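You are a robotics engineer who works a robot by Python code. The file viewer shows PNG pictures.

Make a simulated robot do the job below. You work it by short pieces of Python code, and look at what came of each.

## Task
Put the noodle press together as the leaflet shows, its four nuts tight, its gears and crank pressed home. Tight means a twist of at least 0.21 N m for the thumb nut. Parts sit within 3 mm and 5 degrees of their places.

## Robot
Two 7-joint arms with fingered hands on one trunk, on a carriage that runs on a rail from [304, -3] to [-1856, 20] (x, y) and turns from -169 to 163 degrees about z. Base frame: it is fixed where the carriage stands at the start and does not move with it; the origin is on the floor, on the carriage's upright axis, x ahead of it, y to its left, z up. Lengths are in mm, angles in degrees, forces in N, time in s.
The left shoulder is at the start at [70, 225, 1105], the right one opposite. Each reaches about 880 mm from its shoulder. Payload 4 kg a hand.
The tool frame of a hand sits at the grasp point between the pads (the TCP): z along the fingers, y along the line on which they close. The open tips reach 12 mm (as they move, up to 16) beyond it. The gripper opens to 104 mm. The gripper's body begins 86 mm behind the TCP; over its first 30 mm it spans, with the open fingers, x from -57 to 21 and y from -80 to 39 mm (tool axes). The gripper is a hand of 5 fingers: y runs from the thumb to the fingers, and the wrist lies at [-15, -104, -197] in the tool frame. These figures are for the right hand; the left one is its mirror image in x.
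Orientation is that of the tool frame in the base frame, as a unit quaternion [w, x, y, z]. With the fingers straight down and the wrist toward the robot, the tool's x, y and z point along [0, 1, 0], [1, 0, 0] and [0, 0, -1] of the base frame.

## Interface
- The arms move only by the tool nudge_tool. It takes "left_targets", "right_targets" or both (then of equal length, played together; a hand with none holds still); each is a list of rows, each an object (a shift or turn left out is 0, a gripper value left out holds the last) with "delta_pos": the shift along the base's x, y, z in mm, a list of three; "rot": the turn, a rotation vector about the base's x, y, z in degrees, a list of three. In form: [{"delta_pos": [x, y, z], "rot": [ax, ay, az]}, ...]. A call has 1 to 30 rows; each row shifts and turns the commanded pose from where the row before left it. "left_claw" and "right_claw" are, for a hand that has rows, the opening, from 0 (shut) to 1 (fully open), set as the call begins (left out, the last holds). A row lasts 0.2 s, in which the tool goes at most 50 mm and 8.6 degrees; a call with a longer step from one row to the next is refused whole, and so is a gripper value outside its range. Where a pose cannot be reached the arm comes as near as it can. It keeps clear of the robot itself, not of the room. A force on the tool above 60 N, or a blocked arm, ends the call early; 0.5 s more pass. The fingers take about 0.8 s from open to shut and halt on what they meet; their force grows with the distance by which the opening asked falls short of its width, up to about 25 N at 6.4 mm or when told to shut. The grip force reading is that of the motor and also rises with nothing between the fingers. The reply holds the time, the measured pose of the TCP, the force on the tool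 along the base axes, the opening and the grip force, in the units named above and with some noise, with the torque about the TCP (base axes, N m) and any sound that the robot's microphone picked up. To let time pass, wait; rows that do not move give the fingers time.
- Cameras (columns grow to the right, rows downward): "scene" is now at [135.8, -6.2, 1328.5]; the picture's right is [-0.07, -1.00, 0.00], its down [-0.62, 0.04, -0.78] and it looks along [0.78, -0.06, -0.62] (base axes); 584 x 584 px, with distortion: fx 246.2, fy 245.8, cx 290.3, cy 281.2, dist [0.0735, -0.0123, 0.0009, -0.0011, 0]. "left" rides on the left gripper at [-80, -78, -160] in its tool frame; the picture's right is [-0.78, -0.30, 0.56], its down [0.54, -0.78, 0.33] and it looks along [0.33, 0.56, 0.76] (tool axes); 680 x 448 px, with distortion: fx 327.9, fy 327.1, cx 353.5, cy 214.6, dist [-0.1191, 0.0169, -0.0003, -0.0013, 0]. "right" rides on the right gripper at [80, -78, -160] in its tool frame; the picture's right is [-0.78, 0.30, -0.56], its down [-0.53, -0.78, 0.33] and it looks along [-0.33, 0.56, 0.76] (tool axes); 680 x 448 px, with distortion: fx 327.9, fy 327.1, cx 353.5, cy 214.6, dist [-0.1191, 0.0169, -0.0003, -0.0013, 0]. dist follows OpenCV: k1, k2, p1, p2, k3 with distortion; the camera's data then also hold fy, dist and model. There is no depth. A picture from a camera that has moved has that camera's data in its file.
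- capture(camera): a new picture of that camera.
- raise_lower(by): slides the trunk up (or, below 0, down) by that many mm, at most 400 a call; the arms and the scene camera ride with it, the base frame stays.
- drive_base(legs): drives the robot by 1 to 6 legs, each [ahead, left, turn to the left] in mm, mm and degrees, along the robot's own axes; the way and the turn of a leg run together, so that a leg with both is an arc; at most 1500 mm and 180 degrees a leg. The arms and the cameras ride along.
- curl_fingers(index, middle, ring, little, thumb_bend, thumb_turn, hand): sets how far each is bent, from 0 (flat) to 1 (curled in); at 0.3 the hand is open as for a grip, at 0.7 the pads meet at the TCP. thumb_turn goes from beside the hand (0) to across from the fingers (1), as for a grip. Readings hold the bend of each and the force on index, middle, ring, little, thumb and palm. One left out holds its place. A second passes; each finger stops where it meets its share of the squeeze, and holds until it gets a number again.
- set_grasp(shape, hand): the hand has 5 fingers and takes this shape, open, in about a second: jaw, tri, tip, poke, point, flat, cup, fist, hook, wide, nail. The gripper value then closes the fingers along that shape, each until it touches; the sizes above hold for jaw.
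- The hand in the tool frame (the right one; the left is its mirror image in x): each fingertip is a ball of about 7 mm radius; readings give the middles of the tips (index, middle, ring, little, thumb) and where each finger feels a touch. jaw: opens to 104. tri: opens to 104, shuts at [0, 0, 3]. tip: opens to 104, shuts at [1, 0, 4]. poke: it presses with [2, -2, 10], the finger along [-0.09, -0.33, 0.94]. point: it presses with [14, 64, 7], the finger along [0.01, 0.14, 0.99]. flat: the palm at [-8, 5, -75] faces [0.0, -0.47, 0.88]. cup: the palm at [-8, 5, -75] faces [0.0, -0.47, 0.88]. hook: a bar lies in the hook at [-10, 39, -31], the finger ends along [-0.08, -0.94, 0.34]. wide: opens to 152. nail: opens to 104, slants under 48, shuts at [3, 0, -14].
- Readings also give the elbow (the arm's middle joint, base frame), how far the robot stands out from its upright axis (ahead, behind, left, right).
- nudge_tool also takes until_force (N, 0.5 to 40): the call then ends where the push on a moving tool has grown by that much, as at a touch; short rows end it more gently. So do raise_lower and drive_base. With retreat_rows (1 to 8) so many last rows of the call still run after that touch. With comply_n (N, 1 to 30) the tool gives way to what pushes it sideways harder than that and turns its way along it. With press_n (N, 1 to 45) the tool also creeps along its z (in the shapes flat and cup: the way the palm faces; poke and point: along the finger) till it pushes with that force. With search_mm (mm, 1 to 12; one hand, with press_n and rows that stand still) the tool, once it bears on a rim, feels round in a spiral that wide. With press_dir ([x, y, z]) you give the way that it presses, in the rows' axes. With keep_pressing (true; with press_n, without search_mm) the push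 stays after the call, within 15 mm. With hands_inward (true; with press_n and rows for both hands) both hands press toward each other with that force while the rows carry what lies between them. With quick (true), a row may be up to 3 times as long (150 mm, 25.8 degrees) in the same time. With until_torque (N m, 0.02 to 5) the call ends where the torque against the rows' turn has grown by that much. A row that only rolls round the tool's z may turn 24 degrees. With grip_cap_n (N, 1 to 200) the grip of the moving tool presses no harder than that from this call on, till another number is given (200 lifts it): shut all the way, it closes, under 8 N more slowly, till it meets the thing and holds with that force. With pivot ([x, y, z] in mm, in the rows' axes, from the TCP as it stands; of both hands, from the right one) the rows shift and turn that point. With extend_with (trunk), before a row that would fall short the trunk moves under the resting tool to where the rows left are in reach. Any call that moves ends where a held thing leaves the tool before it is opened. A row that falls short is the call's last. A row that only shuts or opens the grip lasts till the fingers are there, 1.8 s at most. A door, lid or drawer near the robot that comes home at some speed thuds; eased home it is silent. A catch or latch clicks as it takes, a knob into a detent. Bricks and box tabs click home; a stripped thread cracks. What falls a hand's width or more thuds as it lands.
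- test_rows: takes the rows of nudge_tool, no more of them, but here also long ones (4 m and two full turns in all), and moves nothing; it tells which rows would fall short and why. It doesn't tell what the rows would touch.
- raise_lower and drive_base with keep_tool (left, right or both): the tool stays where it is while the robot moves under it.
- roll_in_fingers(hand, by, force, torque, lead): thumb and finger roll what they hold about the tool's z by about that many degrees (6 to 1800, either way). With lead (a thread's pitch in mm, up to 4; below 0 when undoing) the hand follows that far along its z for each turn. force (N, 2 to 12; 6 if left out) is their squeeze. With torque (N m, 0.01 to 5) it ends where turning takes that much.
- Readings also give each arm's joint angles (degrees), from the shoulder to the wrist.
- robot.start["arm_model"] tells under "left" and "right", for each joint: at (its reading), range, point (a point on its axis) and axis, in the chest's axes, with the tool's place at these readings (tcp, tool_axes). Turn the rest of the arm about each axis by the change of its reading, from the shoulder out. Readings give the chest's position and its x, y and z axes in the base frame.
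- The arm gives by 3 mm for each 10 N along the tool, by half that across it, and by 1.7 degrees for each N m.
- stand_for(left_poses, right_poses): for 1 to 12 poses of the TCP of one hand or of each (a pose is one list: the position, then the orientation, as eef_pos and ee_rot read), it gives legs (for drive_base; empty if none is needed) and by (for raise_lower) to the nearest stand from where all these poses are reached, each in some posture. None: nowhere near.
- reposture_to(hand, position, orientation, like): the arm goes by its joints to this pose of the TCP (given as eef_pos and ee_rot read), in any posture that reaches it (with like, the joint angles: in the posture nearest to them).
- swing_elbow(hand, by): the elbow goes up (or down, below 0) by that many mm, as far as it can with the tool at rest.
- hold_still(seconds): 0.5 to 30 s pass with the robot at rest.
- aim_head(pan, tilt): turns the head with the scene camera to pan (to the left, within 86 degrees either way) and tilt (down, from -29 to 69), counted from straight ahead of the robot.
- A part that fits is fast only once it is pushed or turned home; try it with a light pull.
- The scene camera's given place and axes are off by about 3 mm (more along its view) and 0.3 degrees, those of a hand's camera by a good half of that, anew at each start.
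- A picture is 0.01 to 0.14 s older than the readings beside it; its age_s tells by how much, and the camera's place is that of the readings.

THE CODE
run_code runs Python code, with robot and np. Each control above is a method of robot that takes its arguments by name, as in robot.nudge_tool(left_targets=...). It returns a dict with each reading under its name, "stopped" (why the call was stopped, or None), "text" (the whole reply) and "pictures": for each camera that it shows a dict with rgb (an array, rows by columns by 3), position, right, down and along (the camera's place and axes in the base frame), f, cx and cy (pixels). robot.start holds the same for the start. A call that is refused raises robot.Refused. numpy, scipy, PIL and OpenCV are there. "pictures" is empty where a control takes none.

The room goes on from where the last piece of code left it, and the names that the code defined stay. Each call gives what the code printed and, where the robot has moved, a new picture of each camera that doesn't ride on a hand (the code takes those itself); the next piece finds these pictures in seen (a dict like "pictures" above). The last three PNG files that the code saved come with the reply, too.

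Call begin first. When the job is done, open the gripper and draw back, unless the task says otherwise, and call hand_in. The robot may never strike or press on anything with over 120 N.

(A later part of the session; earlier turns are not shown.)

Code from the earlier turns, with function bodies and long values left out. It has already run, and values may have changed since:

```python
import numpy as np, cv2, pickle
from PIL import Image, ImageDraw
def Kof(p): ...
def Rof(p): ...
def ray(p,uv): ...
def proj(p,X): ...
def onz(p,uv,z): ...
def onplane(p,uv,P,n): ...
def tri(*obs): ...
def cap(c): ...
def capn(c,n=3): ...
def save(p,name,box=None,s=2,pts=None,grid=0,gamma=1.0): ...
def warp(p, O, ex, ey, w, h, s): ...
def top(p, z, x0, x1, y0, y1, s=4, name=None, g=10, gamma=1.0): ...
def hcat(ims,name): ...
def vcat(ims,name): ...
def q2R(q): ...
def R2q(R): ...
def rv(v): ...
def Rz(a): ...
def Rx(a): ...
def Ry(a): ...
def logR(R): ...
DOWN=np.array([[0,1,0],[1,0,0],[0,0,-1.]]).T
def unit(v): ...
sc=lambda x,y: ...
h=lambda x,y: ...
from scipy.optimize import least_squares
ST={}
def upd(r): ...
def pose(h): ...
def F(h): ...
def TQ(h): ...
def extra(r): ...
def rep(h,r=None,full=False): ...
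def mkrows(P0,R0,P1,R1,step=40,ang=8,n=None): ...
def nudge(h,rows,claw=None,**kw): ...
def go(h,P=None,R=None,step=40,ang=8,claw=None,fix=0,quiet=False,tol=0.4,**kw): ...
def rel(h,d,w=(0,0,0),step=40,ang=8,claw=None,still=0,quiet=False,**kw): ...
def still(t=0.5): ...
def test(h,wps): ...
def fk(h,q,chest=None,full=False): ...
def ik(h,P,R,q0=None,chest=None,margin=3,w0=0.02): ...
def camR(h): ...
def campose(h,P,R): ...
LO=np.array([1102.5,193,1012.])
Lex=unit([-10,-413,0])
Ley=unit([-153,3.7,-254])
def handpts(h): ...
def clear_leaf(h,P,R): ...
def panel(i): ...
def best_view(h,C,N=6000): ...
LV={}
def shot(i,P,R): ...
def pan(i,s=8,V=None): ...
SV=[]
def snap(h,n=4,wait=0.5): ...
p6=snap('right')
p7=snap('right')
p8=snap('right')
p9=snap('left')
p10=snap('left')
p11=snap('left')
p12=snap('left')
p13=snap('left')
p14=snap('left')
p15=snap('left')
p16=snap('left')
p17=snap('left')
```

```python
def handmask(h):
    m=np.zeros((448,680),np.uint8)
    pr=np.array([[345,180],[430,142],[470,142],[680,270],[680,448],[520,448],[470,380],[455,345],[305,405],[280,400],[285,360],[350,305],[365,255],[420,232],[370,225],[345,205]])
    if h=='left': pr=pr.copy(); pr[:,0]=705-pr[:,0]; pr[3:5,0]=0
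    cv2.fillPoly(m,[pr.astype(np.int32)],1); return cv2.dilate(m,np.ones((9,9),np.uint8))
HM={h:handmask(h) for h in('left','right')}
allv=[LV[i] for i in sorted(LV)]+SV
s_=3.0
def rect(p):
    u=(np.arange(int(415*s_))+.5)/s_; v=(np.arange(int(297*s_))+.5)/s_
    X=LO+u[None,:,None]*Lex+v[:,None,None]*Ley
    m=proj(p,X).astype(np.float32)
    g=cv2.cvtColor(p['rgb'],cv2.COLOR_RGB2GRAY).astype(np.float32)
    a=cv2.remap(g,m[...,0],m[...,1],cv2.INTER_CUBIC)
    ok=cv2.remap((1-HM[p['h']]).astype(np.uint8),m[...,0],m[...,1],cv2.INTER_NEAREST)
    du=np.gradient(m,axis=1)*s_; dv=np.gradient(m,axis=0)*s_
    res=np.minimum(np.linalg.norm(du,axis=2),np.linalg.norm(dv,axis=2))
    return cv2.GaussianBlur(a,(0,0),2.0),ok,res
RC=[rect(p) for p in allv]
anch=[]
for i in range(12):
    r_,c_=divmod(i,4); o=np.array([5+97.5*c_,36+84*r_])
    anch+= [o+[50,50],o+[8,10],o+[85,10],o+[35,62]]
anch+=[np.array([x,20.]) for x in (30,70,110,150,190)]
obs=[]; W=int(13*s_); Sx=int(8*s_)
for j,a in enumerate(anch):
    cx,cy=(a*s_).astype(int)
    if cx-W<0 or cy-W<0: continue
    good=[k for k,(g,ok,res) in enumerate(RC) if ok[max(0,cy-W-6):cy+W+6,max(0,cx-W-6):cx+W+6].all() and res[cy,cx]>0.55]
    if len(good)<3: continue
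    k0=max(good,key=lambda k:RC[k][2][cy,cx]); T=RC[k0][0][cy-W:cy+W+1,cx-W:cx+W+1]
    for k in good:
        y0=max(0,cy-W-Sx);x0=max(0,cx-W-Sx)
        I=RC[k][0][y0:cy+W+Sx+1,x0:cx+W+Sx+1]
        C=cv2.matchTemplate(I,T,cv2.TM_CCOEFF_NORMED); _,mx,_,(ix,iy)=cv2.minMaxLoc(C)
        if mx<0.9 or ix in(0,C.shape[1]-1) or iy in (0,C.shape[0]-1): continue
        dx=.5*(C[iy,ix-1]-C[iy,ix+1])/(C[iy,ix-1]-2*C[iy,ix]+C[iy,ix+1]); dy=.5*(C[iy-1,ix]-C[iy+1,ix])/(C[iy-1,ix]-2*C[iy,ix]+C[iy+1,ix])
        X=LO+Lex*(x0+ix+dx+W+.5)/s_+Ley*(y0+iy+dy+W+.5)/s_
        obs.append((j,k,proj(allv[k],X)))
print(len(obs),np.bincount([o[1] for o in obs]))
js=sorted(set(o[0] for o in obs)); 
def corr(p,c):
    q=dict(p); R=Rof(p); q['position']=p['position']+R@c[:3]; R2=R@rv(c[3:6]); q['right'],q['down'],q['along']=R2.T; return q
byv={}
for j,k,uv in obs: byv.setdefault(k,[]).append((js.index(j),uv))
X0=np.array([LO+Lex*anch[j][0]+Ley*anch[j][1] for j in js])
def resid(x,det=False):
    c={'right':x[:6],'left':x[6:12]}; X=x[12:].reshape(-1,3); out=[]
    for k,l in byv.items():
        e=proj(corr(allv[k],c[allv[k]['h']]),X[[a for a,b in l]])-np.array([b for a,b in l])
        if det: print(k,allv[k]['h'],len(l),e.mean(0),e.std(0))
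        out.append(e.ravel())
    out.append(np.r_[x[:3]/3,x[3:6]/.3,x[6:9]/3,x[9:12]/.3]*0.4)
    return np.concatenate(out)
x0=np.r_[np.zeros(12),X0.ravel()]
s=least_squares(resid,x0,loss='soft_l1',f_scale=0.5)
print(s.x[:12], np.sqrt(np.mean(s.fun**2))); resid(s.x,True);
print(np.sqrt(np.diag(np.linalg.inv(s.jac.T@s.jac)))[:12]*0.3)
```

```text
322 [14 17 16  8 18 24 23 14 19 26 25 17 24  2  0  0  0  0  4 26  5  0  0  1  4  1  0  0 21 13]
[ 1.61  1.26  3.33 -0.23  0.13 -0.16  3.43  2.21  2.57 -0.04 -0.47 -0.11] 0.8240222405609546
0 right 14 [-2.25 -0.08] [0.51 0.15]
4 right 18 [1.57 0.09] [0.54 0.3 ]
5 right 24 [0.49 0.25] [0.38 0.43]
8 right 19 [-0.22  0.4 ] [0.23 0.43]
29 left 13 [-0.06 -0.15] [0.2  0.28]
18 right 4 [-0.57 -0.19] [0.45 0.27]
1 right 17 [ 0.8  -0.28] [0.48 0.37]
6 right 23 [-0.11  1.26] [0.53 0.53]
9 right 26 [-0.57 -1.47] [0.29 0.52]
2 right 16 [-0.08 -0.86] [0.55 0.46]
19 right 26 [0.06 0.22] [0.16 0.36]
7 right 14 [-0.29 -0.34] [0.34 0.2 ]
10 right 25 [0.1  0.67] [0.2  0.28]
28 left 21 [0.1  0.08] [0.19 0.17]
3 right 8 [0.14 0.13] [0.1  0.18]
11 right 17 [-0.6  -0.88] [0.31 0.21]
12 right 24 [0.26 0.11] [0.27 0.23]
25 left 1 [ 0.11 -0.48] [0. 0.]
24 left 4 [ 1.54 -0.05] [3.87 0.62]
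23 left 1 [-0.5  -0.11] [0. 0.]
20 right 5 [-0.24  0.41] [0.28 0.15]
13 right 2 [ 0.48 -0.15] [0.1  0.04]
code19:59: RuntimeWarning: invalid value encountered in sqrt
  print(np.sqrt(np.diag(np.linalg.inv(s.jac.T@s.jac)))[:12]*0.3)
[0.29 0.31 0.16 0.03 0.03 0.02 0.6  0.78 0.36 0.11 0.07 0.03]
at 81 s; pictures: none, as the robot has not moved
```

```python
go('left',[740,400,1000],DOWN,quiet=True)
go('right',[820,-150,1000],DOWN,quiet=True)
Pc=np.array([900,-130,965.]); Rc=rv([-14,-25,-6])@DOWN
go('right',Pc,Rc)
def leafshift(p,ref):
    a,ok,_=rect(p); b,ok2,_=rect(ref); m=cv2.erode(ok&ok2,np.ones((15,15),np.uint8))
    Wm=np.eye(2,3,dtype=np.float32)
    cc,Wm=cv2.findTransformECC(b,a,Wm,cv2.MOTION_TRANSLATION,(3,100,1e-6),m,1)
    return Wm[:,2]/s_
ref=None
for k in range(5):
    still(0.5); p=cap('right'); p['h']='right'
    if ref is None: ref=p
    print(ST['t'],pose('right')[0],p['position'],p['along']*1000,leafshift(p,ref))
for d in ([30,0,0],[-30,0,0],[0,30,0],[0,-30,0],[0,0,30],[0,0,-25]):
    d=np.array(d,float)
    if d[0]>0: d[0]=15
    rel('right',d,quiet=True); rel('right',-d,quiet=True); a=pose('right')[0]; still(1.0); p=capn('right',3); p['h']='right'
    print(d,a,pose('right')[0],p['position'],leafshift(p,ref))
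```

```text
l P[ 743.   395.9 1002. ] F[ 0.3  0.1 -0.1] T[-0.03 -0.01 -0.02] gap 103.7 ff[0.0, 0.0, 0.0, 0.0, 0.1, 0.0]
   STOP=None :: left joints allow a turn about the tool's z of: [180.0, -150.0]
   off by 5.5 mm 0.4 deg [102.6, 83.2, -88.7, 113.3, 77.3, -70.3, 32.8]
r P[ 818.8 -151.9 1003.1] F[ 0.2 -1.1 -1. ] T[-0.02 -0.02  0.01] gap 103.9 ff[0.0, 0.0, 0.0, 0.0, 0.0, 0.1]
   STOP=None :: right joints allow a turn about the tool's z of: [140.0, -150.0]
   off by 3.8 mm 0.3 deg [95.7, 41.5, -81.5, 105.2, 64.3, -84.0, 62.8]
r P[ 903.4 -128.7  966.2] F[-0.2 -0.9 -0.8] T[ 0.02 -0.03  0.01] gap 103.9 ff[0.1, 0.1, 0.0, 0.0, 0.1, 0.0]
   STOP=None :: right joints allow a turn about the tool's z of: [110.0, -210.0]
   off by 3.8 mm 0.2 deg [92.7, 29.7, -95.4, 100.5, 27.3, -83.8, 78.1]
86.9 [ 903.3 -129.   966.1] [ 779.6   -6.8 1056.2] [ 760.5 -543.7 -355. ] [0. 0.]
87.4 [ 903.3 -129.1  966.1] [ 779.7   -6.9 1056.3] [ 760.4 -543.7 -355.2] [-0.12  0.  ]
87.9 [ 903.3 -129.2  966.1] [ 779.7   -6.9 1056.2] [ 760.3 -543.8 -355.3] [-0.12  0.08]
88.5 [ 903.3 -129.1  966. ] [ 779.7   -6.9 1056.2] [ 760.3 -543.8 -355.3] [-0.08  0.05]
89.0 [ 903.3 -129.1  966. ] [ 779.7   -6.8 1056.2] [ 760.3 -543.7 -355.3] [-0.17  0.03]
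[15.  0.  0.] [ 903.  -127.8  965.7] [ 902.8 -128.1  965. ] [ 779.6   -7.1 1055.1] [-0.04  1.09]
[-30.   0.   0.] [ 905.1 -132.7  964. ] [ 904.8 -133.   964. ] [ 780.2  -10.3 1053.9] [0.36 0.85]
[ 0. 30.  0.] [ 905.1 -133.7  966.3] [ 903.  -132.8  965.7] [ 779.9   -9.5 1056.6] [-0.35 -0.58]
[  0. -30.   0.] [ 902.6 -131.8  965.1] [ 903.6 -132.3  965.3] [ 779.4   -9.  1054.3] [-1.09  1.46]
[ 0.  0. 30.] [ 902.4 -134.1  965.2] [ 902.2 -133.9  965.2] [ 778.5  -11.2 1055.5] [-0.66 -0.46]
[  0.   0. -25.] [ 901.5 -131.9  965.6] [ 901.8 -131.8  965.6] [ 778.4  -10.8 1055.6] [ 0.52 -0.27]
at 103 s; pictures: scene
```

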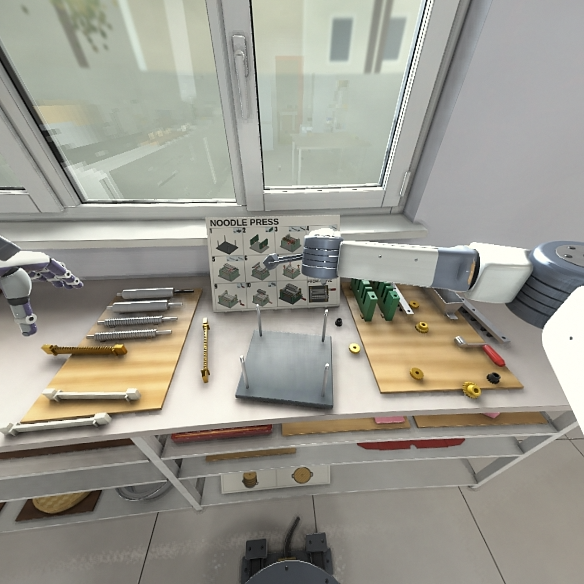

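```python
go('right',[780,-250,1020],DOWN,quiet=True)
H2=lambda x,y:np.array([x/2-.5,y/2-.5])
def dark(p,uv,r=7):
    g=p['rgb'].astype(float).max(2); u,v=int(round(uv[0])),int(round(uv[1]))
    a=cv2.resize(g[v-r:v+r+1,u-r:u+r+1],None,fx=4,fy=4,interpolation=cv2.INTER_CUBIC)
    c=a.shape[0]//2; lo=np.percentile(a[c-8:c+8,c-8:c+8],30); hi=np.percentile(a,75)
    n,lab=cv2.connectedComponents((a<(lo+hi)/2).astype(np.uint8)); l=lab[c,c]
    if l==0: return np.array(uv)
    ys,xs=np.nonzero(lab==l); o=np.array([u-r+(xs.mean()+.5)/4-.5,v-r+(ys.mean()+.5)/4-.5])
    return o if np.linalg.norm(o-uv)<1.2 else np.array(uv)
M={
'pAn':[(1,515,245),(2,219,454),(5,637,250),(8,650,206)],
'pAf':[(1,642,89),(2,461,182),(8,595,12)],
'pBn':[(1,632,330),(2,394,553),(5,628,356),(8,734,219)],
'pBf':[(1,726,159),(2,578,268),(8,674,39),(3,234,2)],
'b1n':[(1,659,442),(2,487,644),(3,93,414),(4,346,130),(5,558,509),(7,881,757),(8,741,278)],
'b1m':[(1,714,318),(2,582,457),(3,267,241),(4,468,33),(5,727,542)],
'b1f':[(1,734,273),(2,616,390),(3,331,182)],
'b2n':[(1,864,754),(4,627,560)],
'b2m':[(2,797,785),(3,527,652),(4,685,381)],
'b2f':[(3,561,559),(4,705,318)],
'n1':[(1,212,413),(5,423,180),(7,608,585),(8,518,439)],
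'n2':[(0,818,862),(1,365,729),(5,184,298),(7,599,881),(8,735,541)],
'n3':[(1,723,431),(2,589,601),(3,259,400),(4,464,154),(5,618,603)],
'n4':[(3,578,488),(4,709,275)],
'G1':[(1,655,537),(2,478,766),(3,62,554),(4,321,232),(5,456,538),(7,847,834)],
'g1':[(1,309,239),(2,21,408),(7,712,488),(8,455,278)],
}
for k in M: M[k]=[(i,dark(SV[i],H2(x,y))) for i,x,y in M[k]]
N={
'cFL':[(0,339,284),(6,607,448),(7,526,168)],
'cFR':[(0,637,545),(1,163,276),(5,501,141),(6,507,840),(7,620,467),(8,407,376)],
'cNL':[(0,1,552),(6,296,311),(7,198,151)],
'cNR':[(0,429,863),(6,64,744),(7,266,552),(8,403,758)],
'sFR':[(1,18,52),(6,579,824),(7,688,358),(8,405,287)],
'sNR':[(0,493,843),(6,70,712),(7,324,406),(8,394,730)],
'sFL':[(0,386,193),(6,676,398),(7,580,59)],
'sNL':[(6,339,230),(7,254,4)],
'bdNL':[(0,654,877),(1,83,703),(5,183,140),(7,433,752),(8,605,636)],
}
for k in N: M[k]=[(i,H2(x,y)) for i,x,y in N[k]]
H13=lambda x,y:np.array([(x%884)/1.3-.5,y/1.3-.5])
for k,l in {'cFL':[(12,555,283),(14,740,243),(16,1524-884,490)],'cFR':[(12,811,175),(13,1457,236)],'cNL':[(12,617,502),(13,1657,567),(14,674,487)],'cNR':[(13,1703,251)],
   'sFL':[(12,526,236),(14,775,190),(16,610,417)],'sFR':[(13,1425,199),(16,814,173)],'sNL':[(12,588,481),(13,1630,561),(14,701,485)],'pAn':[(13,1374,93),(16,777,67)],'pAf':[(13,1266,129),(16,630,87)],'pBn':[(13,1381,46),(16,803,22)],'n1':[(13,1508,177)],'n2':[(13,1591,47)],'bdNL':[(13,1644,131)]}.items():
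    M[k]+=[(i,H13(x,y)) for i,x,y in l]
names=list(M); nL=len(js)
byv={}
for j,k,uv in obs: byv.setdefault(k,[]).append((js.index(j),uv,1/0.3))
for a,k in enumerate(names):
    for i,uv in M[k]: byv.setdefault(12+i,[]).append((nL+a,uv,1/(0.5 if k[0] in 'pbnGg' and k!='bdNL' else 0.9)))
X0=np.r_[s.x[12:].reshape(-1,3),[tri(*[(SV[i],uv) for i,uv in M[k]])[0] for k in names]]
vk=sorted(byv); nv=len(vk)
def resid2(x,det=False):
    c={'right':x[:6],'left':x[6:12]}; D=x[12:12+6*nv].reshape(-1,6); X=x[12+6*nv:].reshape(-1,3); out=[]
    for n,k in enumerate(vk):
        l=byv[k]; e=proj(corr(allv[k],c[allv[k]['h']]+D[n]),X[[a[0] for a in l]])-np.array([a[1] for a in l])
        if det: print(k-12,allv[k]['h'],len(l),D[n],e.std(0))
        out.append((e*np.array([a[2] for a in l])[:,None]).ravel())
    out.append(np.r_[x[:3]/2,x[3:6]/.2,x[6:9]/2,x[9:12]/.2]); out.append((D/[.6,.6,.6,.12,.12,.12]).ravel())
    return np.concatenate(out)
s2=least_squares(resid2,np.r_[s.x[:12],np.zeros(6*nv),X0.ravel()],loss='soft_l1',f_scale=1.5,max_nfev=15)
print(s2.x[:12],np.sqrt(np.diag(np.linalg.pinv(s2.jac.T@s2.jac)))[:12]); resid2(s2.x,True)
XP=dict(zip(names,s2.x[12+6*nv:].reshape(-1,3)[nL:]))
for k,v in XP.items(): print(k,v)
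```

```text
Traceback (most recent call last):
  File "code21", line 30, in <module>
    for k in M: M[k]=[(i,dark(SV[i],H2(x,y))) for i,x,y in M[k]]
                         ~~~~^^^^^^^^^^^^^^^
  File "code21", line 6, in dark
    a=cv2.resize(g[v-r:v+r+1,u-r:u+r+1],None,fx=4,fy=4,interpolation=cv2.INTER_CUBIC)
cv2.error: OpenCV(4.12.0) /io/opencv/modules/imgproc/src/resize.cpp:4208: error: (-215:Assertion failed) !ssize.empty() in function 'resize'
at 105 s; pictures: scene
```

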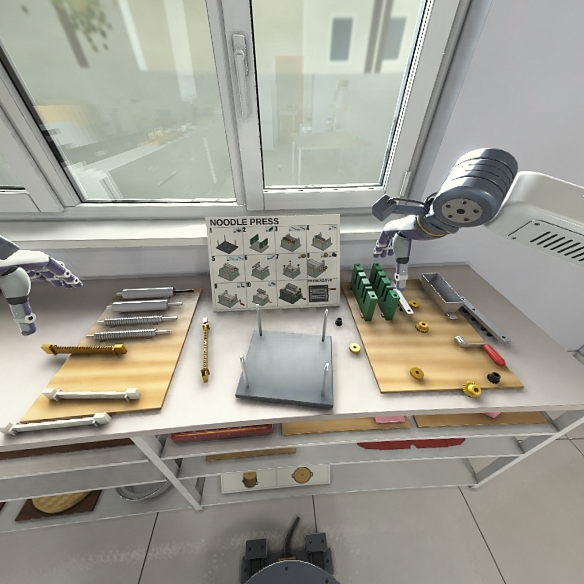

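```python
_dark=dark
def dark(p,uv,r=7):
    if min(uv)<r+1 or uv[0]>678-r or uv[1]>446-r: return np.array(uv)
    return _dark(p,uv,r)
for k in M:
    if len(M[k][0])==3: M[k]=[(i,dark(SV[i],H2(x,y))) for i,x,y in M[k]]
N={
'cFL':[(0,339,284),(6,607,448),(7,526,168)],
'cFR':[(0,637,545),(1,163,276),(5,501,141),(6,507,840),(7,620,467),(8,407,376)],
'cNL':[(0,1,552),(6,296,311),(7,198,151)],
'cNR':[(0,429,863),(6,64,744),(7,266,552),(8,403,758)],
'sFR':[(1,18,52),(6,579,824),(7,688,358),(8,405,287)],
'sNR':[(0,493,843),(6,70,712),(7,324,406),(8,394,730)],
'sFL':[(0,386,193),(6,676,398),(7,580,59)],
'sNL':[(6,339,230),(7,254,4)],
'bdNL':[(0,654,877),(1,83,703),(5,183,140),(7,433,752),(8,605,636)],
}
for k in N: M[k]=[(i,H2(x,y)) for i,x,y in N[k]]
H13=lambda x,y:np.array([(x%884)/1.3-.5,y/1.3-.5])
for k,l in {'cFL':[(12,555,283),(14,740,243),(16,640,490)],'cFR':[(12,811,175),(13,1457,236)],'cNL':[(12,617,502),(13,1657,567),(14,674,487)],'cNR':[(13,1703,251)],
   'sFL':[(12,526,236),(14,775,190),(16,610,417)],'sFR':[(13,1425,199),(16,814,173)],'sNL':[(12,588,481),(13,1630,561),(14,701,485)],'pAn':[(13,1374,93),(16,777,67)],'pAf':[(13,1266,129),(16,630,87)],'pBn':[(13,1381,46),(16,803,22)],'n1':[(13,1508,177)],'n2':[(13,1591,47)],'bdNL':[(13,1644,131)]}.items():
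    M[k]+=[(i,H13(x,y)) for i,x,y in l]
names=list(M); nL=len(js)
byv={}
for j,k,uv in obs: byv.setdefault(k,[]).append((js.index(j),uv,1/0.3))
for a,k in enumerate(names):
    for i,uv in M[k]: byv.setdefault(12+i,[]).append((nL+a,uv,1/(0.5 if k[0] in 'pbnGg' and k!='bdNL' else 0.9)))
X0=np.r_[s.x[12:].reshape(-1,3),[tri(*[(SV[i],uv) for i,uv in M[k]])[0] for k in names]]
vk=sorted(byv); nv=len(vk)
def resid2(x,det=False):
    c={'right':x[:6],'left':x[6:12]}; D=x[12:12+6*nv].reshape(-1,6); X=x[12+6*nv:].reshape(-1,3); out=[]
    for n,k in enumerate(vk):
        l=byv[k]; e=proj(corr(allv[k],c[allv[k]['h']]+D[n]),X[[a[0] for a in l]])-np.array([a[1] for a in l])
        if det: print(k-12,allv[k]['h'],len(l),D[n],e.std(0))
        out.append((e*np.array([a[2] for a in l])[:,None]).ravel())
    out.append(np.r_[x[:3]/2,x[3:6]/.2,x[6:9]/2,x[9:12]/.2]); out.append((D/[.6,.6,.6,.12,.12,.12]).ravel())
    return np.concatenate(out)
s2=least_squares(resid2,np.r_[s.x[:12],np.zeros(6*nv),X0.ravel()],loss='soft_l1',f_scale=1.5,max_nfev=15)
print(s2.x[:12],np.sqrt(np.diag(np.linalg.pinv(s2.jac.T@s2.jac)))[:12]); resid2(s2.x,True)
XP=dict(zip(names,s2.x[12+6*nv:].reshape(-1,3)[nL:]))
for k,v in XP.items(): print(k,v)
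```

```text
[ 1.19  1.54  2.85 -0.07  0.12 -0.11  2.79  2.12  2.5  -0.08 -0.43 -0.09] [0.58 0.6  0.59 0.08 0.07 0.07 0.92 0.84 0.74 0.11 0.12 0.08]
-12 right 14 [-0.25  0.12  0.04 -0.02 -0.16 -0.06] [0.16 0.28]
-11 right 17 [ 0.33  0.07 -0.1   0.    0.23 -0.07] [0.21 0.24]
-10 right 16 [ 0.5  -0.36 -0.72  0.06  0.08 -0.08] [0.24 0.18]
-9 right 8 [ 0.02  0.11  0.15 -0.05  0.13 -0.02] [0.07 0.14]
-8 right 18 [-0.03  0.17  0.59 -0.1   0.33 -0.04] [0.1  0.13]
-7 right 24 [ 0.    0.28  0.65 -0.07  0.17 -0.06] [0.19 0.19]
-6 right 23 [ 0.05  0.52  0.17 -0.17  0.09 -0.09] [0.28 0.3 ]
-5 right 14 [ 0.01  0.    0.07 -0.    0.07 -0.05] [0.2  0.11]
-4 right 19 [ 0.1   0.13 -0.42 -0.16  0.06 -0.01] [0.2  0.15]
-3 right 26 [ 0.02 -0.1   0.25  0.14 -0.   -0.05] [0.26 0.25]
-2 right 25 [ 0.09  0.28  0.26 -0.18  0.09 -0.02] [0.14 0.14]
-1 right 17 [-0.2  -0.08  0.38  0.04  0.01 -0.03] [0.2  0.16]
0 right 32 [-0.1   0.12 -0.42 -0.17  0.08  0.04] [0.45 0.36]
1 right 18 [-0.11 -0.19 -0.56  0.12 -0.23  0.15] [1.73 1.36]
2 right 11 [-0.25 -0.05 -0.43  0.11 -0.44  0.04] [1.06 1.01]
3 right 9 [-0.09 -0.1  -0.16  0.27 -0.43  0.13] [0.14 0.18]
4 right 8 [-0.16 -0.06 -0.09  0.25 -0.23 -0.09] [0.42 0.32]
5 right 10 [-0.12 -0.25  0.06  0.57 -0.05  0.02] [0.88 0.51]
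6 right 12 [-0.1  -0.3  -0.19  0.08 -0.09  0.24] [0.82 1.11]
7 right 40 [ 0.06 -0.21  0.26 -0.14 -0.01  0.11] [0.43 1.24]
8 right 18 [-0.13  0.16 -0.19 -0.27 -0.03  0.06] [1.04 0.92]
11 left 1 [-0.04 -0.02  0.02  0.   -0.07 -0.05] [0. 0.]
12 left 9 [-0.21  0.02 -0.02  0.02 -0.1   0.05] [3.21 1.15]
13 left 12 [-0.09 -0.09  0.03  0.07 -0.06 -0.02] [1.75 0.88]
14 left 4 [-0.06  0.16 -0.09 -0.25  0.04  0.13] [0.53 1.55]
16 left 27 [-0.15 -0.06  0.01 -0.01  0.09 -0.1 ] [0.48 1.52]
17 left 13 [-0.01 -0.07  0.01  0.06  0.02 -0.02] [0.12 0.27]
pAn [ 879.55 -286.69  849.08]
pAf [1029.65 -287.63  853.34]
pBn [ 878.47 -351.44  849.18]
pBf [1037.05 -351.94  847.93]
b1n [ 879.59 -410.46  779.98]
b1m [ 987.78 -411.41  780.01]
b1f [1036.3  -411.59  780.02]
b2n [ 773.98 -621.88  770.96]
b2m [ 881.72 -614.52  770.45]
b2f [ 929.12 -610.63  770.74]
n1 [ 772.8  -216.45  758.41]
n2 [ 684.81 -344.05  766.45]
n3 [ 924.14 -452.84  765.92]
n4 [ 974.88 -605.9   757.47]
G1 [ 830.47 -433.14  771.51]
g1 [ 876.18 -194.49  761.24]
cFL [853.9   61.13 766.46]
cFR [ 815.21 -158.72  760.81]
cNL [665.61  95.94 765.13]
cNR [ 622.86 -121.31  758.82]
sFR [ 799.59 -131.63  882.59]
sNR [ 647.58 -102.82  878.45]
sFL [830.73  41.41 886.75]
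sNL [680.89  69.22 886.14]
bdNL [ 649.44 -243.79  750.04]
at 105 s; pictures: none, as the robot has not moved
```

```python
c={'right':s2.x[:6],'left':s2.x[6:12]}; D=s2.x[12:12+6*nv].reshape(-1,6)
for k in names:
    print(k,[(i,np.round(proj(corr(SV[i],c[SV[i]['h']]+D[vk.index(12+i)]),XP[k])-uv,1).tolist()) for i,uv in M[k]])
```

```text
pAn [(1, [-0.3, -0.8]), (2, [-1.6, 0.5]), (5, [-0.5, -0.2]), (8, [0.2, -1.0]), (13, [-0.6, -0.7]), (16, [-0.1, -2.9])]
pAf [(1, [0.3, -1.9]), (2, [-2.7, -0.2]), (8, [1.4, -0.9]), (13, [-1.9, 0.6]), (16, [1.3, -3.0])]
pBn [(1, [0.5, -0.1]), (2, [-1.4, 1.7]), (5, [-1.0, -0.9]), (8, [0.6, -0.7]), (13, [-0.5, -0.2]), (16, [-1.3, -2.3])]
pBf [(1, [0.5, -2.0]), (2, [0.2, -1.9]), (8, [-1.3, -2.6]), (3, [-0.1, -0.5])]
b1n [(1, [-0.2, -0.3]), (2, [0.3, 0.4]), (3, [0.2, 0.0]), (4, [-0.3, 0.0]), (5, [0.1, -0.4]), (7, [0.5, -2.3]), (8, [-1.0, -0.9])]
b1m [(1, [-0.0, -0.7]), (2, [0.1, -0.5]), (3, [0.1, 0.1]), (4, [0.1, 0.0]), (5, [0.1, 0.3])]
b1f [(1, [0.1, -1.1]), (2, [0.2, -0.9]), (3, [0.0, -0.2])]
b2n [(1, [0.4, 0.2]), (4, [-1.0, -0.2])]
b2m [(2, [0.6, 0.6]), (3, [-0.3, 0.0]), (4, [0.1, -0.5])]
b2f [(3, [-0.2, 0.1]), (4, [0.3, -0.4])]
n1 [(1, [-2.1, 0.4]), (5, [-0.3, 0.2]), (7, [0.2, -1.4]), (8, [0.1, 0.2]), (13, [-0.4, 0.2])]
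n2 [(0, [-0.3, 0.3]), (1, [-0.7, 1.7]), (5, [0.3, -0.1]), (7, [0.3, -0.6]), (8, [-0.3, 0.6]), (13, [-0.2, 0.4])]
n3 [(1, [0.0, -0.4]), (2, [0.2, -0.1]), (3, [-0.0, 0.0]), (4, [0.1, 0.2]), (5, [-0.1, -0.1])]
n4 [(3, [-0.0, -0.1]), (4, [0.4, -0.3])]
G1 [(1, [-0.2, 0.2]), (2, [-0.4, 0.3]), (3, [-0.0, 0.1]), (4, [-0.5, 0.6]), (5, [-0.1, -0.2]), (7, [0.3, -2.0])]
g1 [(1, [-1.3, -0.8]), (2, [0.9, -1.8]), (7, [1.2, -3.5]), (8, [-2.0, 0.6])]
cFL [(0, [0.1, -1.2]), (6, [0.4, -0.6]), (7, [-1.6, -3.5]), (12, [-0.4, -0.1]), (14, [0.8, -0.4]), (16, [-0.7, -1.6])]
cFR [(0, [1.1, -0.9]), (1, [-3.0, -1.0]), (5, [1.9, 0.3]), (6, [-0.1, 0.4]), (7, [0.3, 0.3]), (8, [-1.1, -0.5]), (12, [-0.8, -0.4]), (13, [4.4, -0.3])]
cNL [(0, [-0.0, 0.2]), (6, [-1.4, -0.9]), (7, [0.4, -2.7]), (12, [-1.3, 3.1]), (13, [-0.5, 1.0]), (14, [-0.0, 1.7])]
cNR [(0, [-0.6, 0.6]), (6, [-1.5, -0.5]), (7, [-0.2, -2.1]), (8, [-2.0, 1.1]), (13, [2.2, 0.4])]
sFR [(1, [-4.5, -1.7]), (6, [-0.5, -1.8]), (7, [-0.8, -1.8]), (8, [-1.9, 0.4]), (13, [-2.0, -2.4]), (16, [1.1, -6.0])]
sNR [(0, [-2.1, 0.6]), (6, [0.8, -2.7]), (7, [-1.1, -1.5]), (8, [-2.4, 1.2])]
sFL [(0, [0.1, -0.6]), (6, [-1.0, -2.4]), (7, [0.3, -3.7]), (12, [-2.3, -0.5]), (14, [-0.0, -0.5]), (16, [-0.8, -3.4])]
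sNL [(6, [-1.8, -1.3]), (7, [-0.1, -2.6]), (12, [-1.9, 0.0]), (13, [-0.1, -1.2]), (14, [-0.7, 3.2])]
bdNL [(0, [-0.4, -0.2]), (1, [-3.3, 1.1]), (5, [1.7, 1.1]), (7, [-0.1, -1.3]), (8, [-0.4, 1.2]), (13, [2.2, 0.1])]
at 105 s; pictures: none, as the robot has not moved
```

```python
def gn(f,x,it=8,hub=2.0,eps=1e-3):
    x=np.array(x,float)
    for i in range(it):
        r=f(x); J=np.array([(f(x+eps*e)-r)/eps for e in np.eye(len(x))]).T
        w=np.sqrt(np.minimum(1,hub/np.maximum(np.abs(r),1e-9))) if i>0 else np.ones(len(r))
        dx=np.linalg.lstsq(J*w[:,None],-r*w,rcond=None)[0]; x=x+dx
        if np.abs(dx).max()<0.01: break
    return x,np.sqrt(np.diag(np.linalg.pinv((J*w[:,None]).T@(J*w[:,None]))))
xb,sd=gn(resid2,s2.x,4)
print(xb[:12],sd[:12]); resid2(xb,True)
XP=dict(zip(names,xb[12+6*nv:].reshape(-1,3)[nL:]))
for k,v in XP.items(): print(k,v)
```

```text
[ 0.9   1.29  3.59 -0.11  0.18 -0.12 -0.94  0.26  3.13 -0.31 -0.07 -0.04] [0.47 0.49 0.49 0.06 0.06 0.06 0.68 0.69 0.62 0.1  0.09 0.07]
-12 right 14 [-0.84 -0.06 -0.03  0.04 -0.13  0.01] [0.03 0.06]
-11 right 17 [ 0.65 -0.04  0.01  0.06  0.07 -0.03] [0.06 0.06]
-10 right 16 [ 0.75 -0.71 -1.38  0.08 -0.01 -0.08] [0.11 0.09]
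-9 right 8 [-0.09 -0.04 -0.07  0.03 -0.01 -0.  ] [0.04 0.13]
-8 right 18 [ 0.26  0.06  1.06 -0.03  0.11  0.03] [0.06 0.07]
-7 right 24 [-0.07  0.31  0.88  0.    0.07 -0.01] [0.05 0.06]
-6 right 23 [ 0.04  0.77 -0.   -0.05  0.02 -0.05] [0.06 0.08]
-5 right 14 [-0.08 -0.33 -0.29  0.06 -0.04 -0.02] [0.03 0.08]
-4 right 19 [ 0.07  0.14 -0.57 -0.02 -0.02  0.05] [0.06 0.11]
-3 right 26 [-0.08 -0.88 -0.18  0.11 -0.04 -0.02] [0.05 0.05]
-2 right 25 [ 0.23  0.32  0.06 -0.06  0.04  0.  ] [0.05 0.09]
-1 right 17 [-0.42 -0.67  0.21  0.09 -0.05 -0.03] [0.07 0.08]
0 right 32 [ 0.25  0.31 -0.2  -0.    0.04 -0.02] [0.21 0.24]
1 right 18 [ 0.21  0.13 -0.63  0.01 -0.01  0.09] [0.36 0.18]
2 right 11 [-0.32  0.17  0.12 -0.05 -0.01  0.03] [0.22 0.19]
3 right 9 [-0.11 -0.11  0.29 -0.01  0.03  0.01] [0.08 0.11]
4 right 8 [ 0.22  0.33  0.04 -0.06  0.07 -0.05] [0.1  0.09]
5 right 10 [-0.52 -0.05  0.63 -0.07 -0.01  0.03] [0.6  0.32]
6 right 12 [-0.13 -0.06 -0.22 -0.02 -0.01  0.01] [0.38 0.51]
7 right 40 [ 0.51  0.23  0.66 -0.06  0.04 -0.06] [0.39 0.4 ]
8 right 18 [-0.45  0.29 -0.23 -0.1  -0.08  0.06] [0.44 0.48]
11 left 1 [-0.09  0.17  0.17 -0.05 -0.04  0.02] [0. 0.]
12 left 9 [-0.17 -0.15  0.16  0.01  0.    0.04] [2.95 0.8 ]
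13 left 12 [-0.24 -0.13  0.18 -0.04 -0.09  0.03] [1.57 0.61]
14 left 4 [ 0.13  0.46 -0.09 -0.07  0.05  0.06] [0.21 0.16]
16 left 27 [ 0.25 -0.33  0.39 -0.06  0.11 -0.09] [0.4  0.31]
17 left 13 [ 0.02  0.01 -0.53  0.1  -0.05 -0.06] [0.11 0.02]
pAn [ 882.39 -288.92  844.93]
pAf [1037.38 -291.01  846.22]
pBn [ 881.43 -354.06  845.3 ]
pBf [1038.06 -355.73  844.96]
b1n [ 880.87 -413.74  777.91]
b1m [ 988.95 -415.17  778.09]
b1f [1037.28 -415.73  777.87]
b2n [ 774.52 -626.3   769.15]
b2m [ 882.59 -618.94  768.04]
b2f [ 930.68 -615.26  767.61]
n1 [ 775.53 -218.69  753.89]
n2 [ 686.63 -346.27  764.01]
n3 [ 925.26 -456.45  764.15]
n4 [ 976.6  -610.67  754.27]
G1 [ 831.7  -436.34  770.11]
g1 [ 876.92 -197.88  758.89]
cFL [859.33  62.61 756.25]
cFR [ 818.28 -160.85  755.24]
cNL [666.99  98.32 755.68]
cNR [ 624.43 -123.51  753.6 ]
sFR [ 802.98 -133.2   877.93]
sNR [ 648.88 -104.66  877.69]
sFL [835.97  42.52 879.73]
sNL [682.84  71.52 879.77]
bdNL [ 651.36 -246.47  746.94]
at 105 s; pictures: none, as the robot has not moved
```

```python
CC={'right':xb[:6].copy(),'left':xb[6:12].copy()}
D=xb[12:12+6*nv].reshape(-1,6)
SVraw=list(SV)
for i in range(len(SV)):
    d=D[vk.index(12+i)] if 12+i in vk else 0
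    SV[i]=corr(SVraw[i],CC[SVraw[i]['h']]+d)
def snap(h,n=3,wait=0.5):
    if wait: still(wait)
    p=capn(h,n)
    if h in CC: p=corr(p,CC[h]); p['tool']=pose(h)
    p['h']=h; p['tools']={k:pose(k) for k in('left','right')}; p['id']=len(SV); SV.append(p); return p
def plane(p,O,ex,ey,u0,u1,v0,v1,s=6,name=None,g=10,gamma=1.0,polys=()):
    # u to the right along ex, v upward along ey
    O=np.array(O,float);ex=np.array(ex,float);ey=np.array(ey,float)
    a=warp(p,O+ex*u0+ey*v1,ex,-ey,u1-u0,v1-v0,s)
    if gamma!=1: a=(255*(a/255.)**gamma).astype(np.uint8)
    im=Image.fromarray(a); d=ImageDraw.Draw(im)
    if g:
      for u in np.arange(np.ceil(u0/g)*g,u1,g):
        x=(u-u0)*s; d.text((x+1,1),str(int(u)),fill=(255,0,0))
        for v in np.arange(np.ceil(v0/g)*g,v1,g):
            y=(v1-v)*s; d.line([x-2,y,x+2,y],fill=(255,0,0)); d.line([x,y-2,x,y+2],fill=(255,0,0))
      for v in np.arange(np.ceil(v0/g)*g,v1,g): d.text((1,(v1-v)*s-5),str(int(v)),fill=(255,0,0))
    for q in polys: d.line([((a_-u0)*s,(v1-b_)*s) for a_,b_ in q],fill=(0,255,255))
    if name: im.save(name+'.png')
    return im
OA=(XP['pAn']+XP['pAf'])/2; OB=(XP['pBn']+XP['pBf'])/2
eA=unit(XP['pAf']-XP['pAn']);eA[2]=0; eB=unit(XP['pBf']-XP['pBn']); eB[2]=0; ez=np.array([0,0,1.])
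OA[2]=OB[2]=845.1
vcat([plane(SV[2],OA,eA,np.cross(ez,eA),-100,100,-18,18,8),plane(SV[2],OB,eB,np.cross(ez,eB),-100,100,-18,18,8)],'a')
vcat([plane(SV[16],OA+np.cross(ez,eA)*10,eA,ez,-100,100,-105,10,5),plane(SV[5],OB-np.cross(ez,eB)*10,eB,ez,-100,100,-105,10,5)],'b')
hcat([save(SV[1],'c',(0,15,50,140),8),save(SV[0],'c',(200,385,260,440),10),save(SV[8],'c',(170,135,215,210),10)],'c')
```

```text
at 105 s; pictures: a.png, b.png, c.png
```

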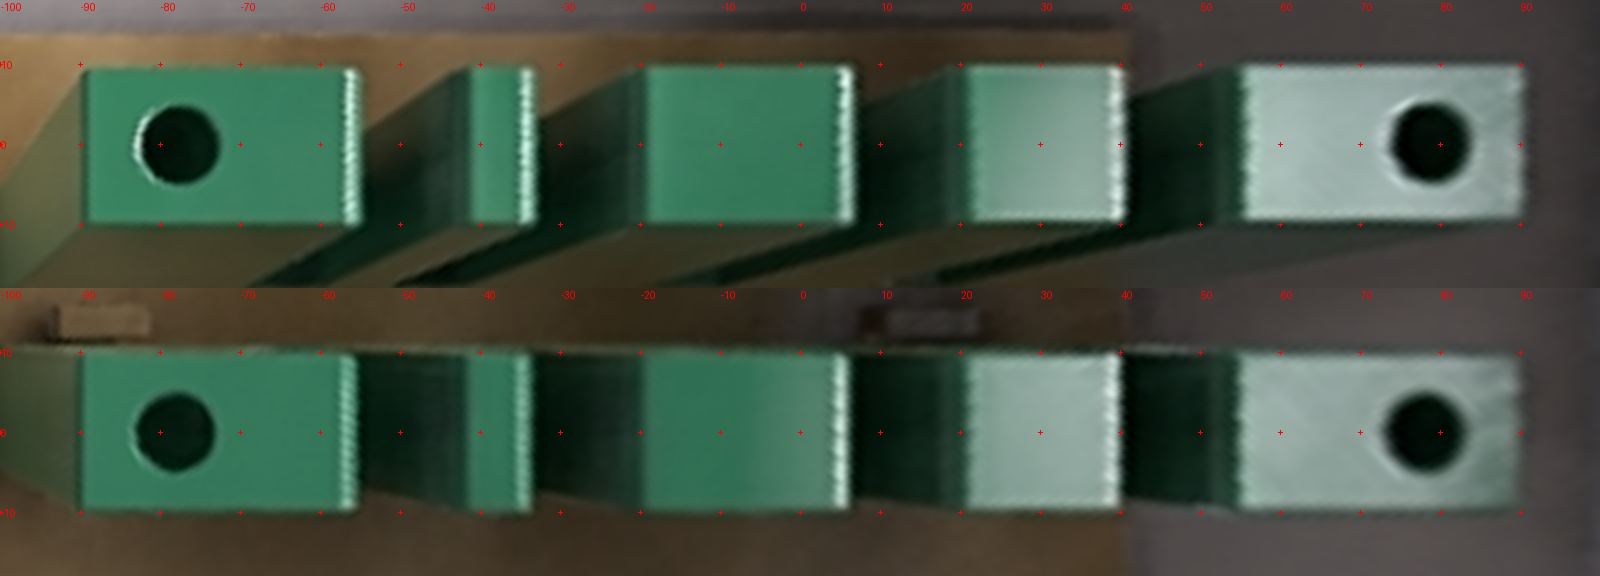

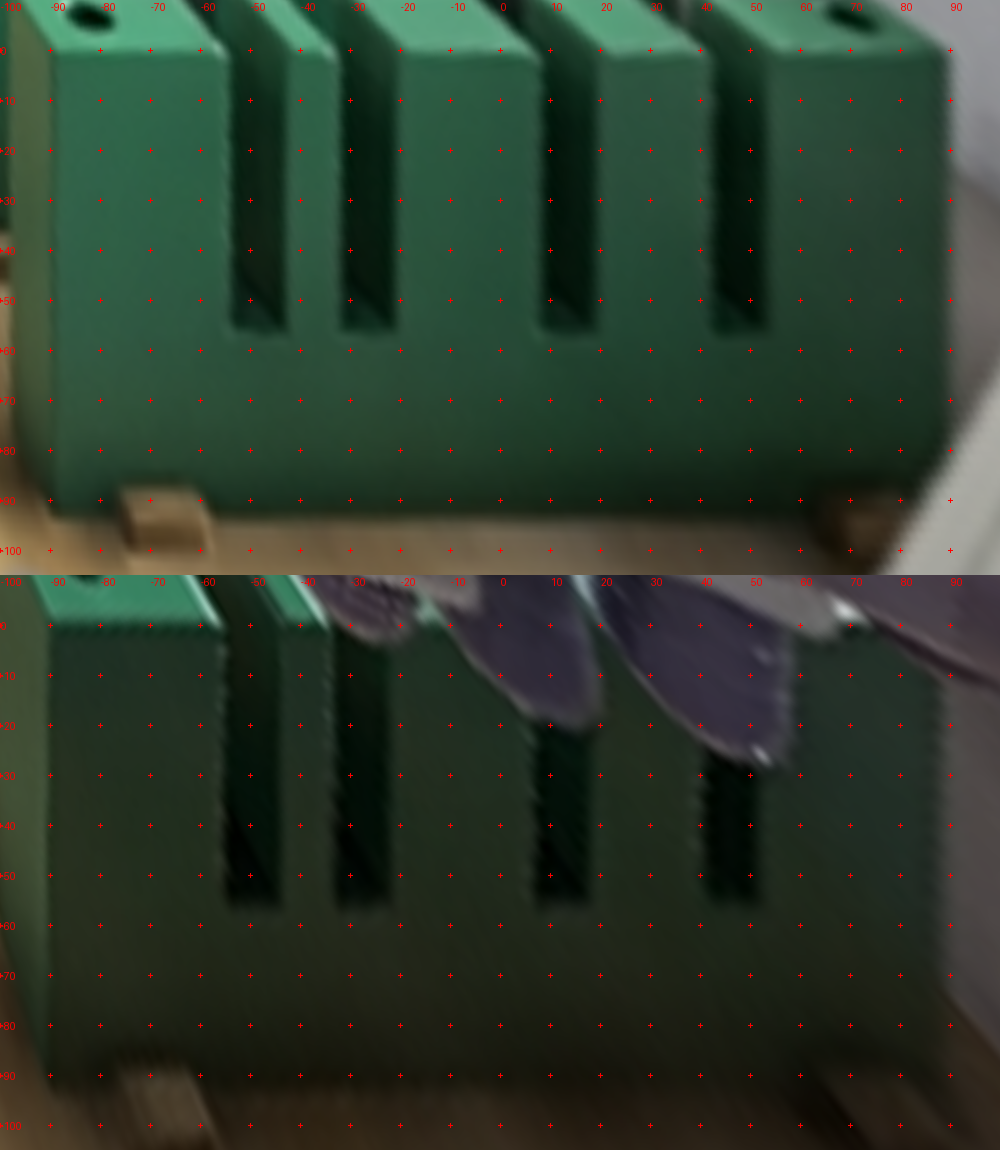

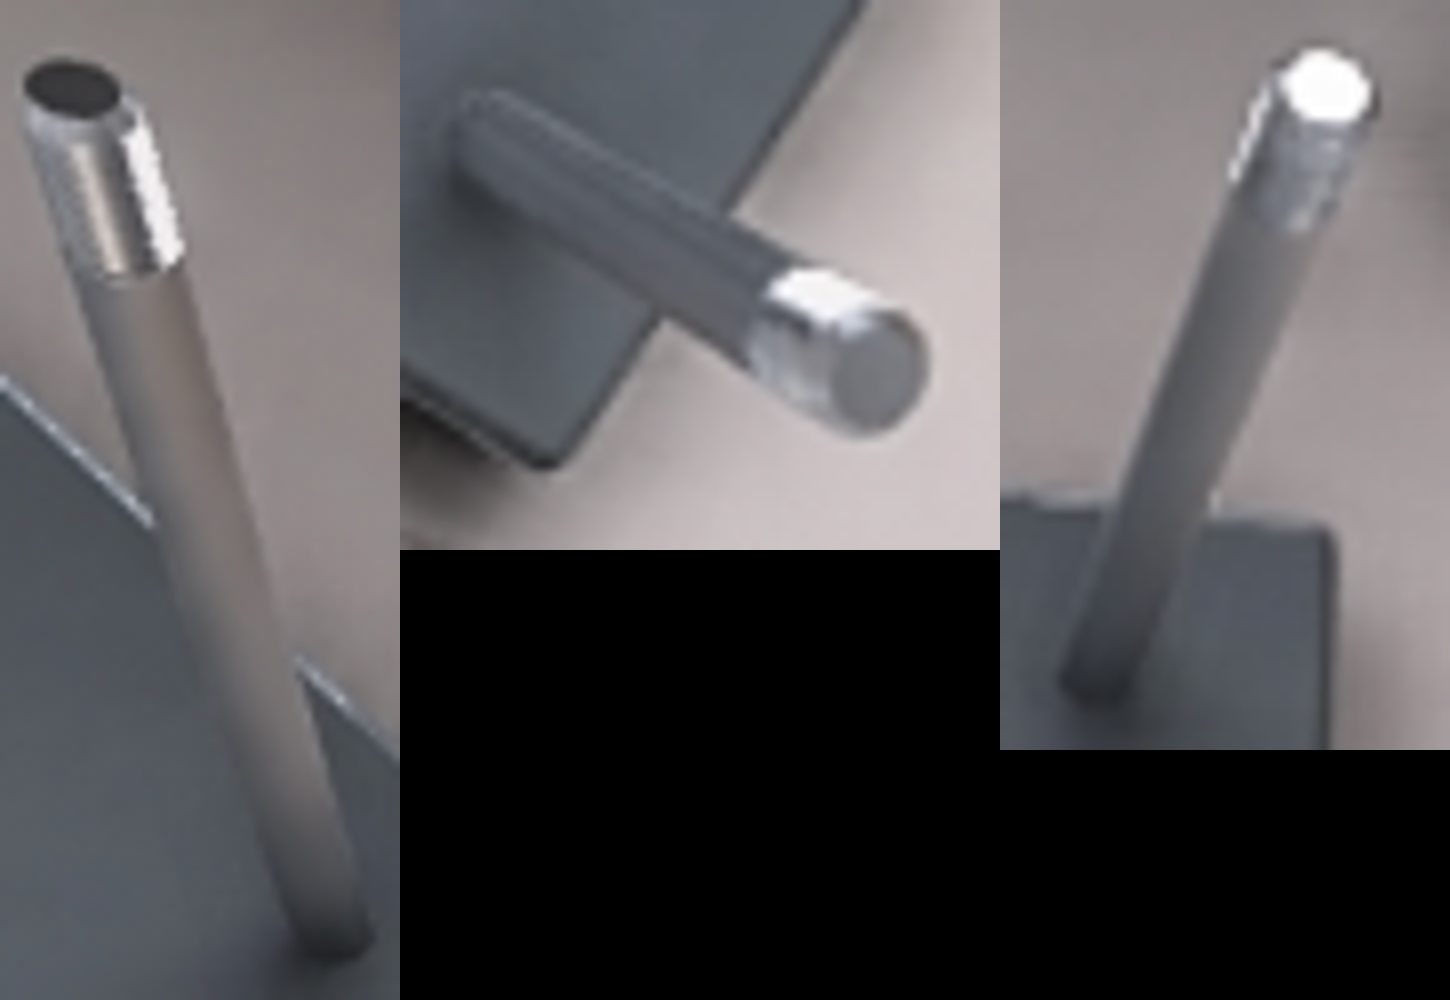

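```python
r=upd(robot.drive_base(legs=[[68,0,0]])); print(r['text'])
for nm,P,R in [('A90',[951,-290,828],Rz(90)@DOWN),('B90',[951,-355,828],Rz(90)@DOWN),('A90up',[951,-290,980],Rz(90)@DOWN),('L',[750,58,960],Rz(79)@DOWN),('L',[750,58,830],Rz(79)@DOWN),('R',[717,-117,830],Rz(79)@DOWN)]:
    print(nm,ik('right',P,R))
```

```text
t: 106.6
left_eef_pos: [812.1, 395.7, 1001.5]
left_ee_rot: [0.001, 0.706, 0.708, 0.003]
left_wrist_force: [1.3, -0.1, -0.9]
left_torque: [0.01, 0.03, -0.02]
left_finger_gap: 103.7
left_grasp_force: 0.1
left_shape: jaw
left_bend: [0.3, 0.3, 0.3, 0.3, 0.3, 0.97]
left_finger forces: [0.0, 0.0, 0.0, 0.0, 0.1, 0.0]
left_fingertips: [[-6.1, 58.3, 3.1], [11.1, 58.8, 3.4], [27.6, 60.0, -0.1], [43.1, 56.7, -18.6], [-0.9, -58.2, 2.1]]
left_joint angles: [98.7, 82.9, -83.3, 112.9, 77.6, -71.7, 32.2]
left_elbow: [433.1, 555.4, 1122.7]
right_eef_pos: [849.7, -251.1, 1020.2]
right_ee_rot: [0.001, 0.707, 0.708, -0.001]
right_wrist_force: [-0.2, -0.4, -0.2]
right_torque: [-0.02, 0.02, 0.01]
right_finger_gap: 103.9
right_grasp_force: 0.0
right_shape: jaw
right_bend: [0.3, 0.3, 0.3, 0.3, 0.3, 0.97]
right_finger forces: [0.1, 0.0, 0.0, 0.0, 0.0, 0.1]
right_fingertips: [[6.3, 58.2, 2.9], [-11.3, 59.8, 4.3], [-27.9, 59.2, 0.0], [-42.4, 57.5, -19.1], [-0.2, -59.1, 2.5]]
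right_joint angles: [97.7, 58.8, -79.8, 113.3, 70.4, -82.1, 54.1]
right_elbow: [555.8, -510.0, 1138.9]
trunk travel left (down, up): [-603.0, 337.0]
robot x, y, heading: [300.1, -7.1, -0.1]
stands out: [630.0, 2375.0, 626.0, 576.0]
chest position: [297.4, -2.8, 1109.0]
chest axes: [[1.0, -0.0072, 0.0002], [0.0072, 1.0, -0.0002], [-0.0002, 0.0002, 1.0]]
head pan, tilt: [-4.1, 38.5]
A90 (array([ 71.22,  33.39, -59.42,  43.21, 101.77, -88.45, -85.13]), 0.055779853480120115)
B90 (array([ 74.12,  32.83, -58.28,  29.4 , 100.4 , -93.79, -96.38]), 0.09548921326732472)
A90up (array([  84.95,   33.69,  -58.16,   44.24,  102.96, -100.04,  -75.72]), 0.05142095678093475)
L (array([ 85.16,  24.46, -76.03, 107.51,  87.36, -65.75,   3.25]), 0.014462160639100774)
L (array([ 75.75,  25.56, -87.64, 106.36,  75.76, -52.94,   1.41]), 0.016464869826491774)
R (array([ 72.08,  56.66, -84.56, 121.96,  87.53, -51.43, -18.31]), 0.024659753208128597)
at 107 s; pictures: scene
```

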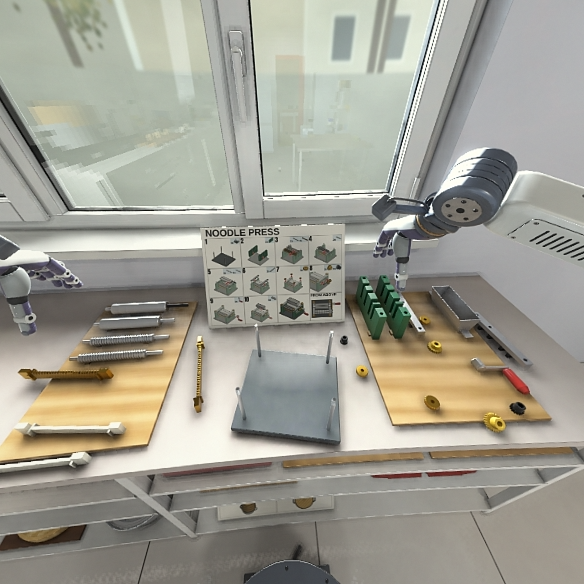

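```python
go('right',[740,-130,1000],DOWN,quiet=True)
# left camera looks at the right hand from the side
def lookpose(h,C,target,up_hint,uv=None):
    # tool pose so that camera at C sees target at pixel uv; roll chosen nearest to tool rotation up_hint
    c,M=camR(h)
    if uv is None: uv=(200,220) if h=='right' else (507,220)
    dt=M@unit([(uv[0]-353.5)/328,(uv[1]-214.6)/328,1]); dw=unit(np.array(target,float)-C)
    a=up_hint@dt; ax=np.cross(a,dw); ang=np.degrees(np.arctan2(np.linalg.norm(ax),a@dw))
    R=rv(unit(ax)*ang)@up_hint
    return np.array(C,float)-R@c,R
P,R=lookpose('left',[700,190,1070],[740,-130,1040],Rz(-45)@Ry(-50)@DOWN)
print(P,logR(R@DOWN.T),ik('left',P,R))
print(test('left',[(P,R)]))
```

```text
r P[ 743.  -131.2 1002.1] F[-0.1  0.3 -0.3] T[ 0.02 -0.01  0.02] gap 103.9 ff[0.0, 0.1, 0.0, 0.0, 0.1, 0.1]
   STOP=None :: right joints allow a turn about the tool's z of: [130.0, -240.0]
   off by 3.9 mm 0.2 deg [99.7, 45.8, -80.3, 133.2, 69.2, -95.1, 84.4]
[ 804.84   29.35 1056.82] [-49.71 -46.16 -67.62] (array([ 36.31,  34.49, -24.33, 108.3 , 121.39, -45.31, -44.82]), 0.03376243018634737)
every row is in reach
left fingertips at the last pose, as now bent (base frame): [[811.0, 2.0, 1107.0], [828.0, 3.0, 1105.0], [845.0, 9.0, 1105.0], [857.0, 29.0, 1109.0], [794.0, 53.0, 1003.0]]
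at 108 s; pictures: scene
```

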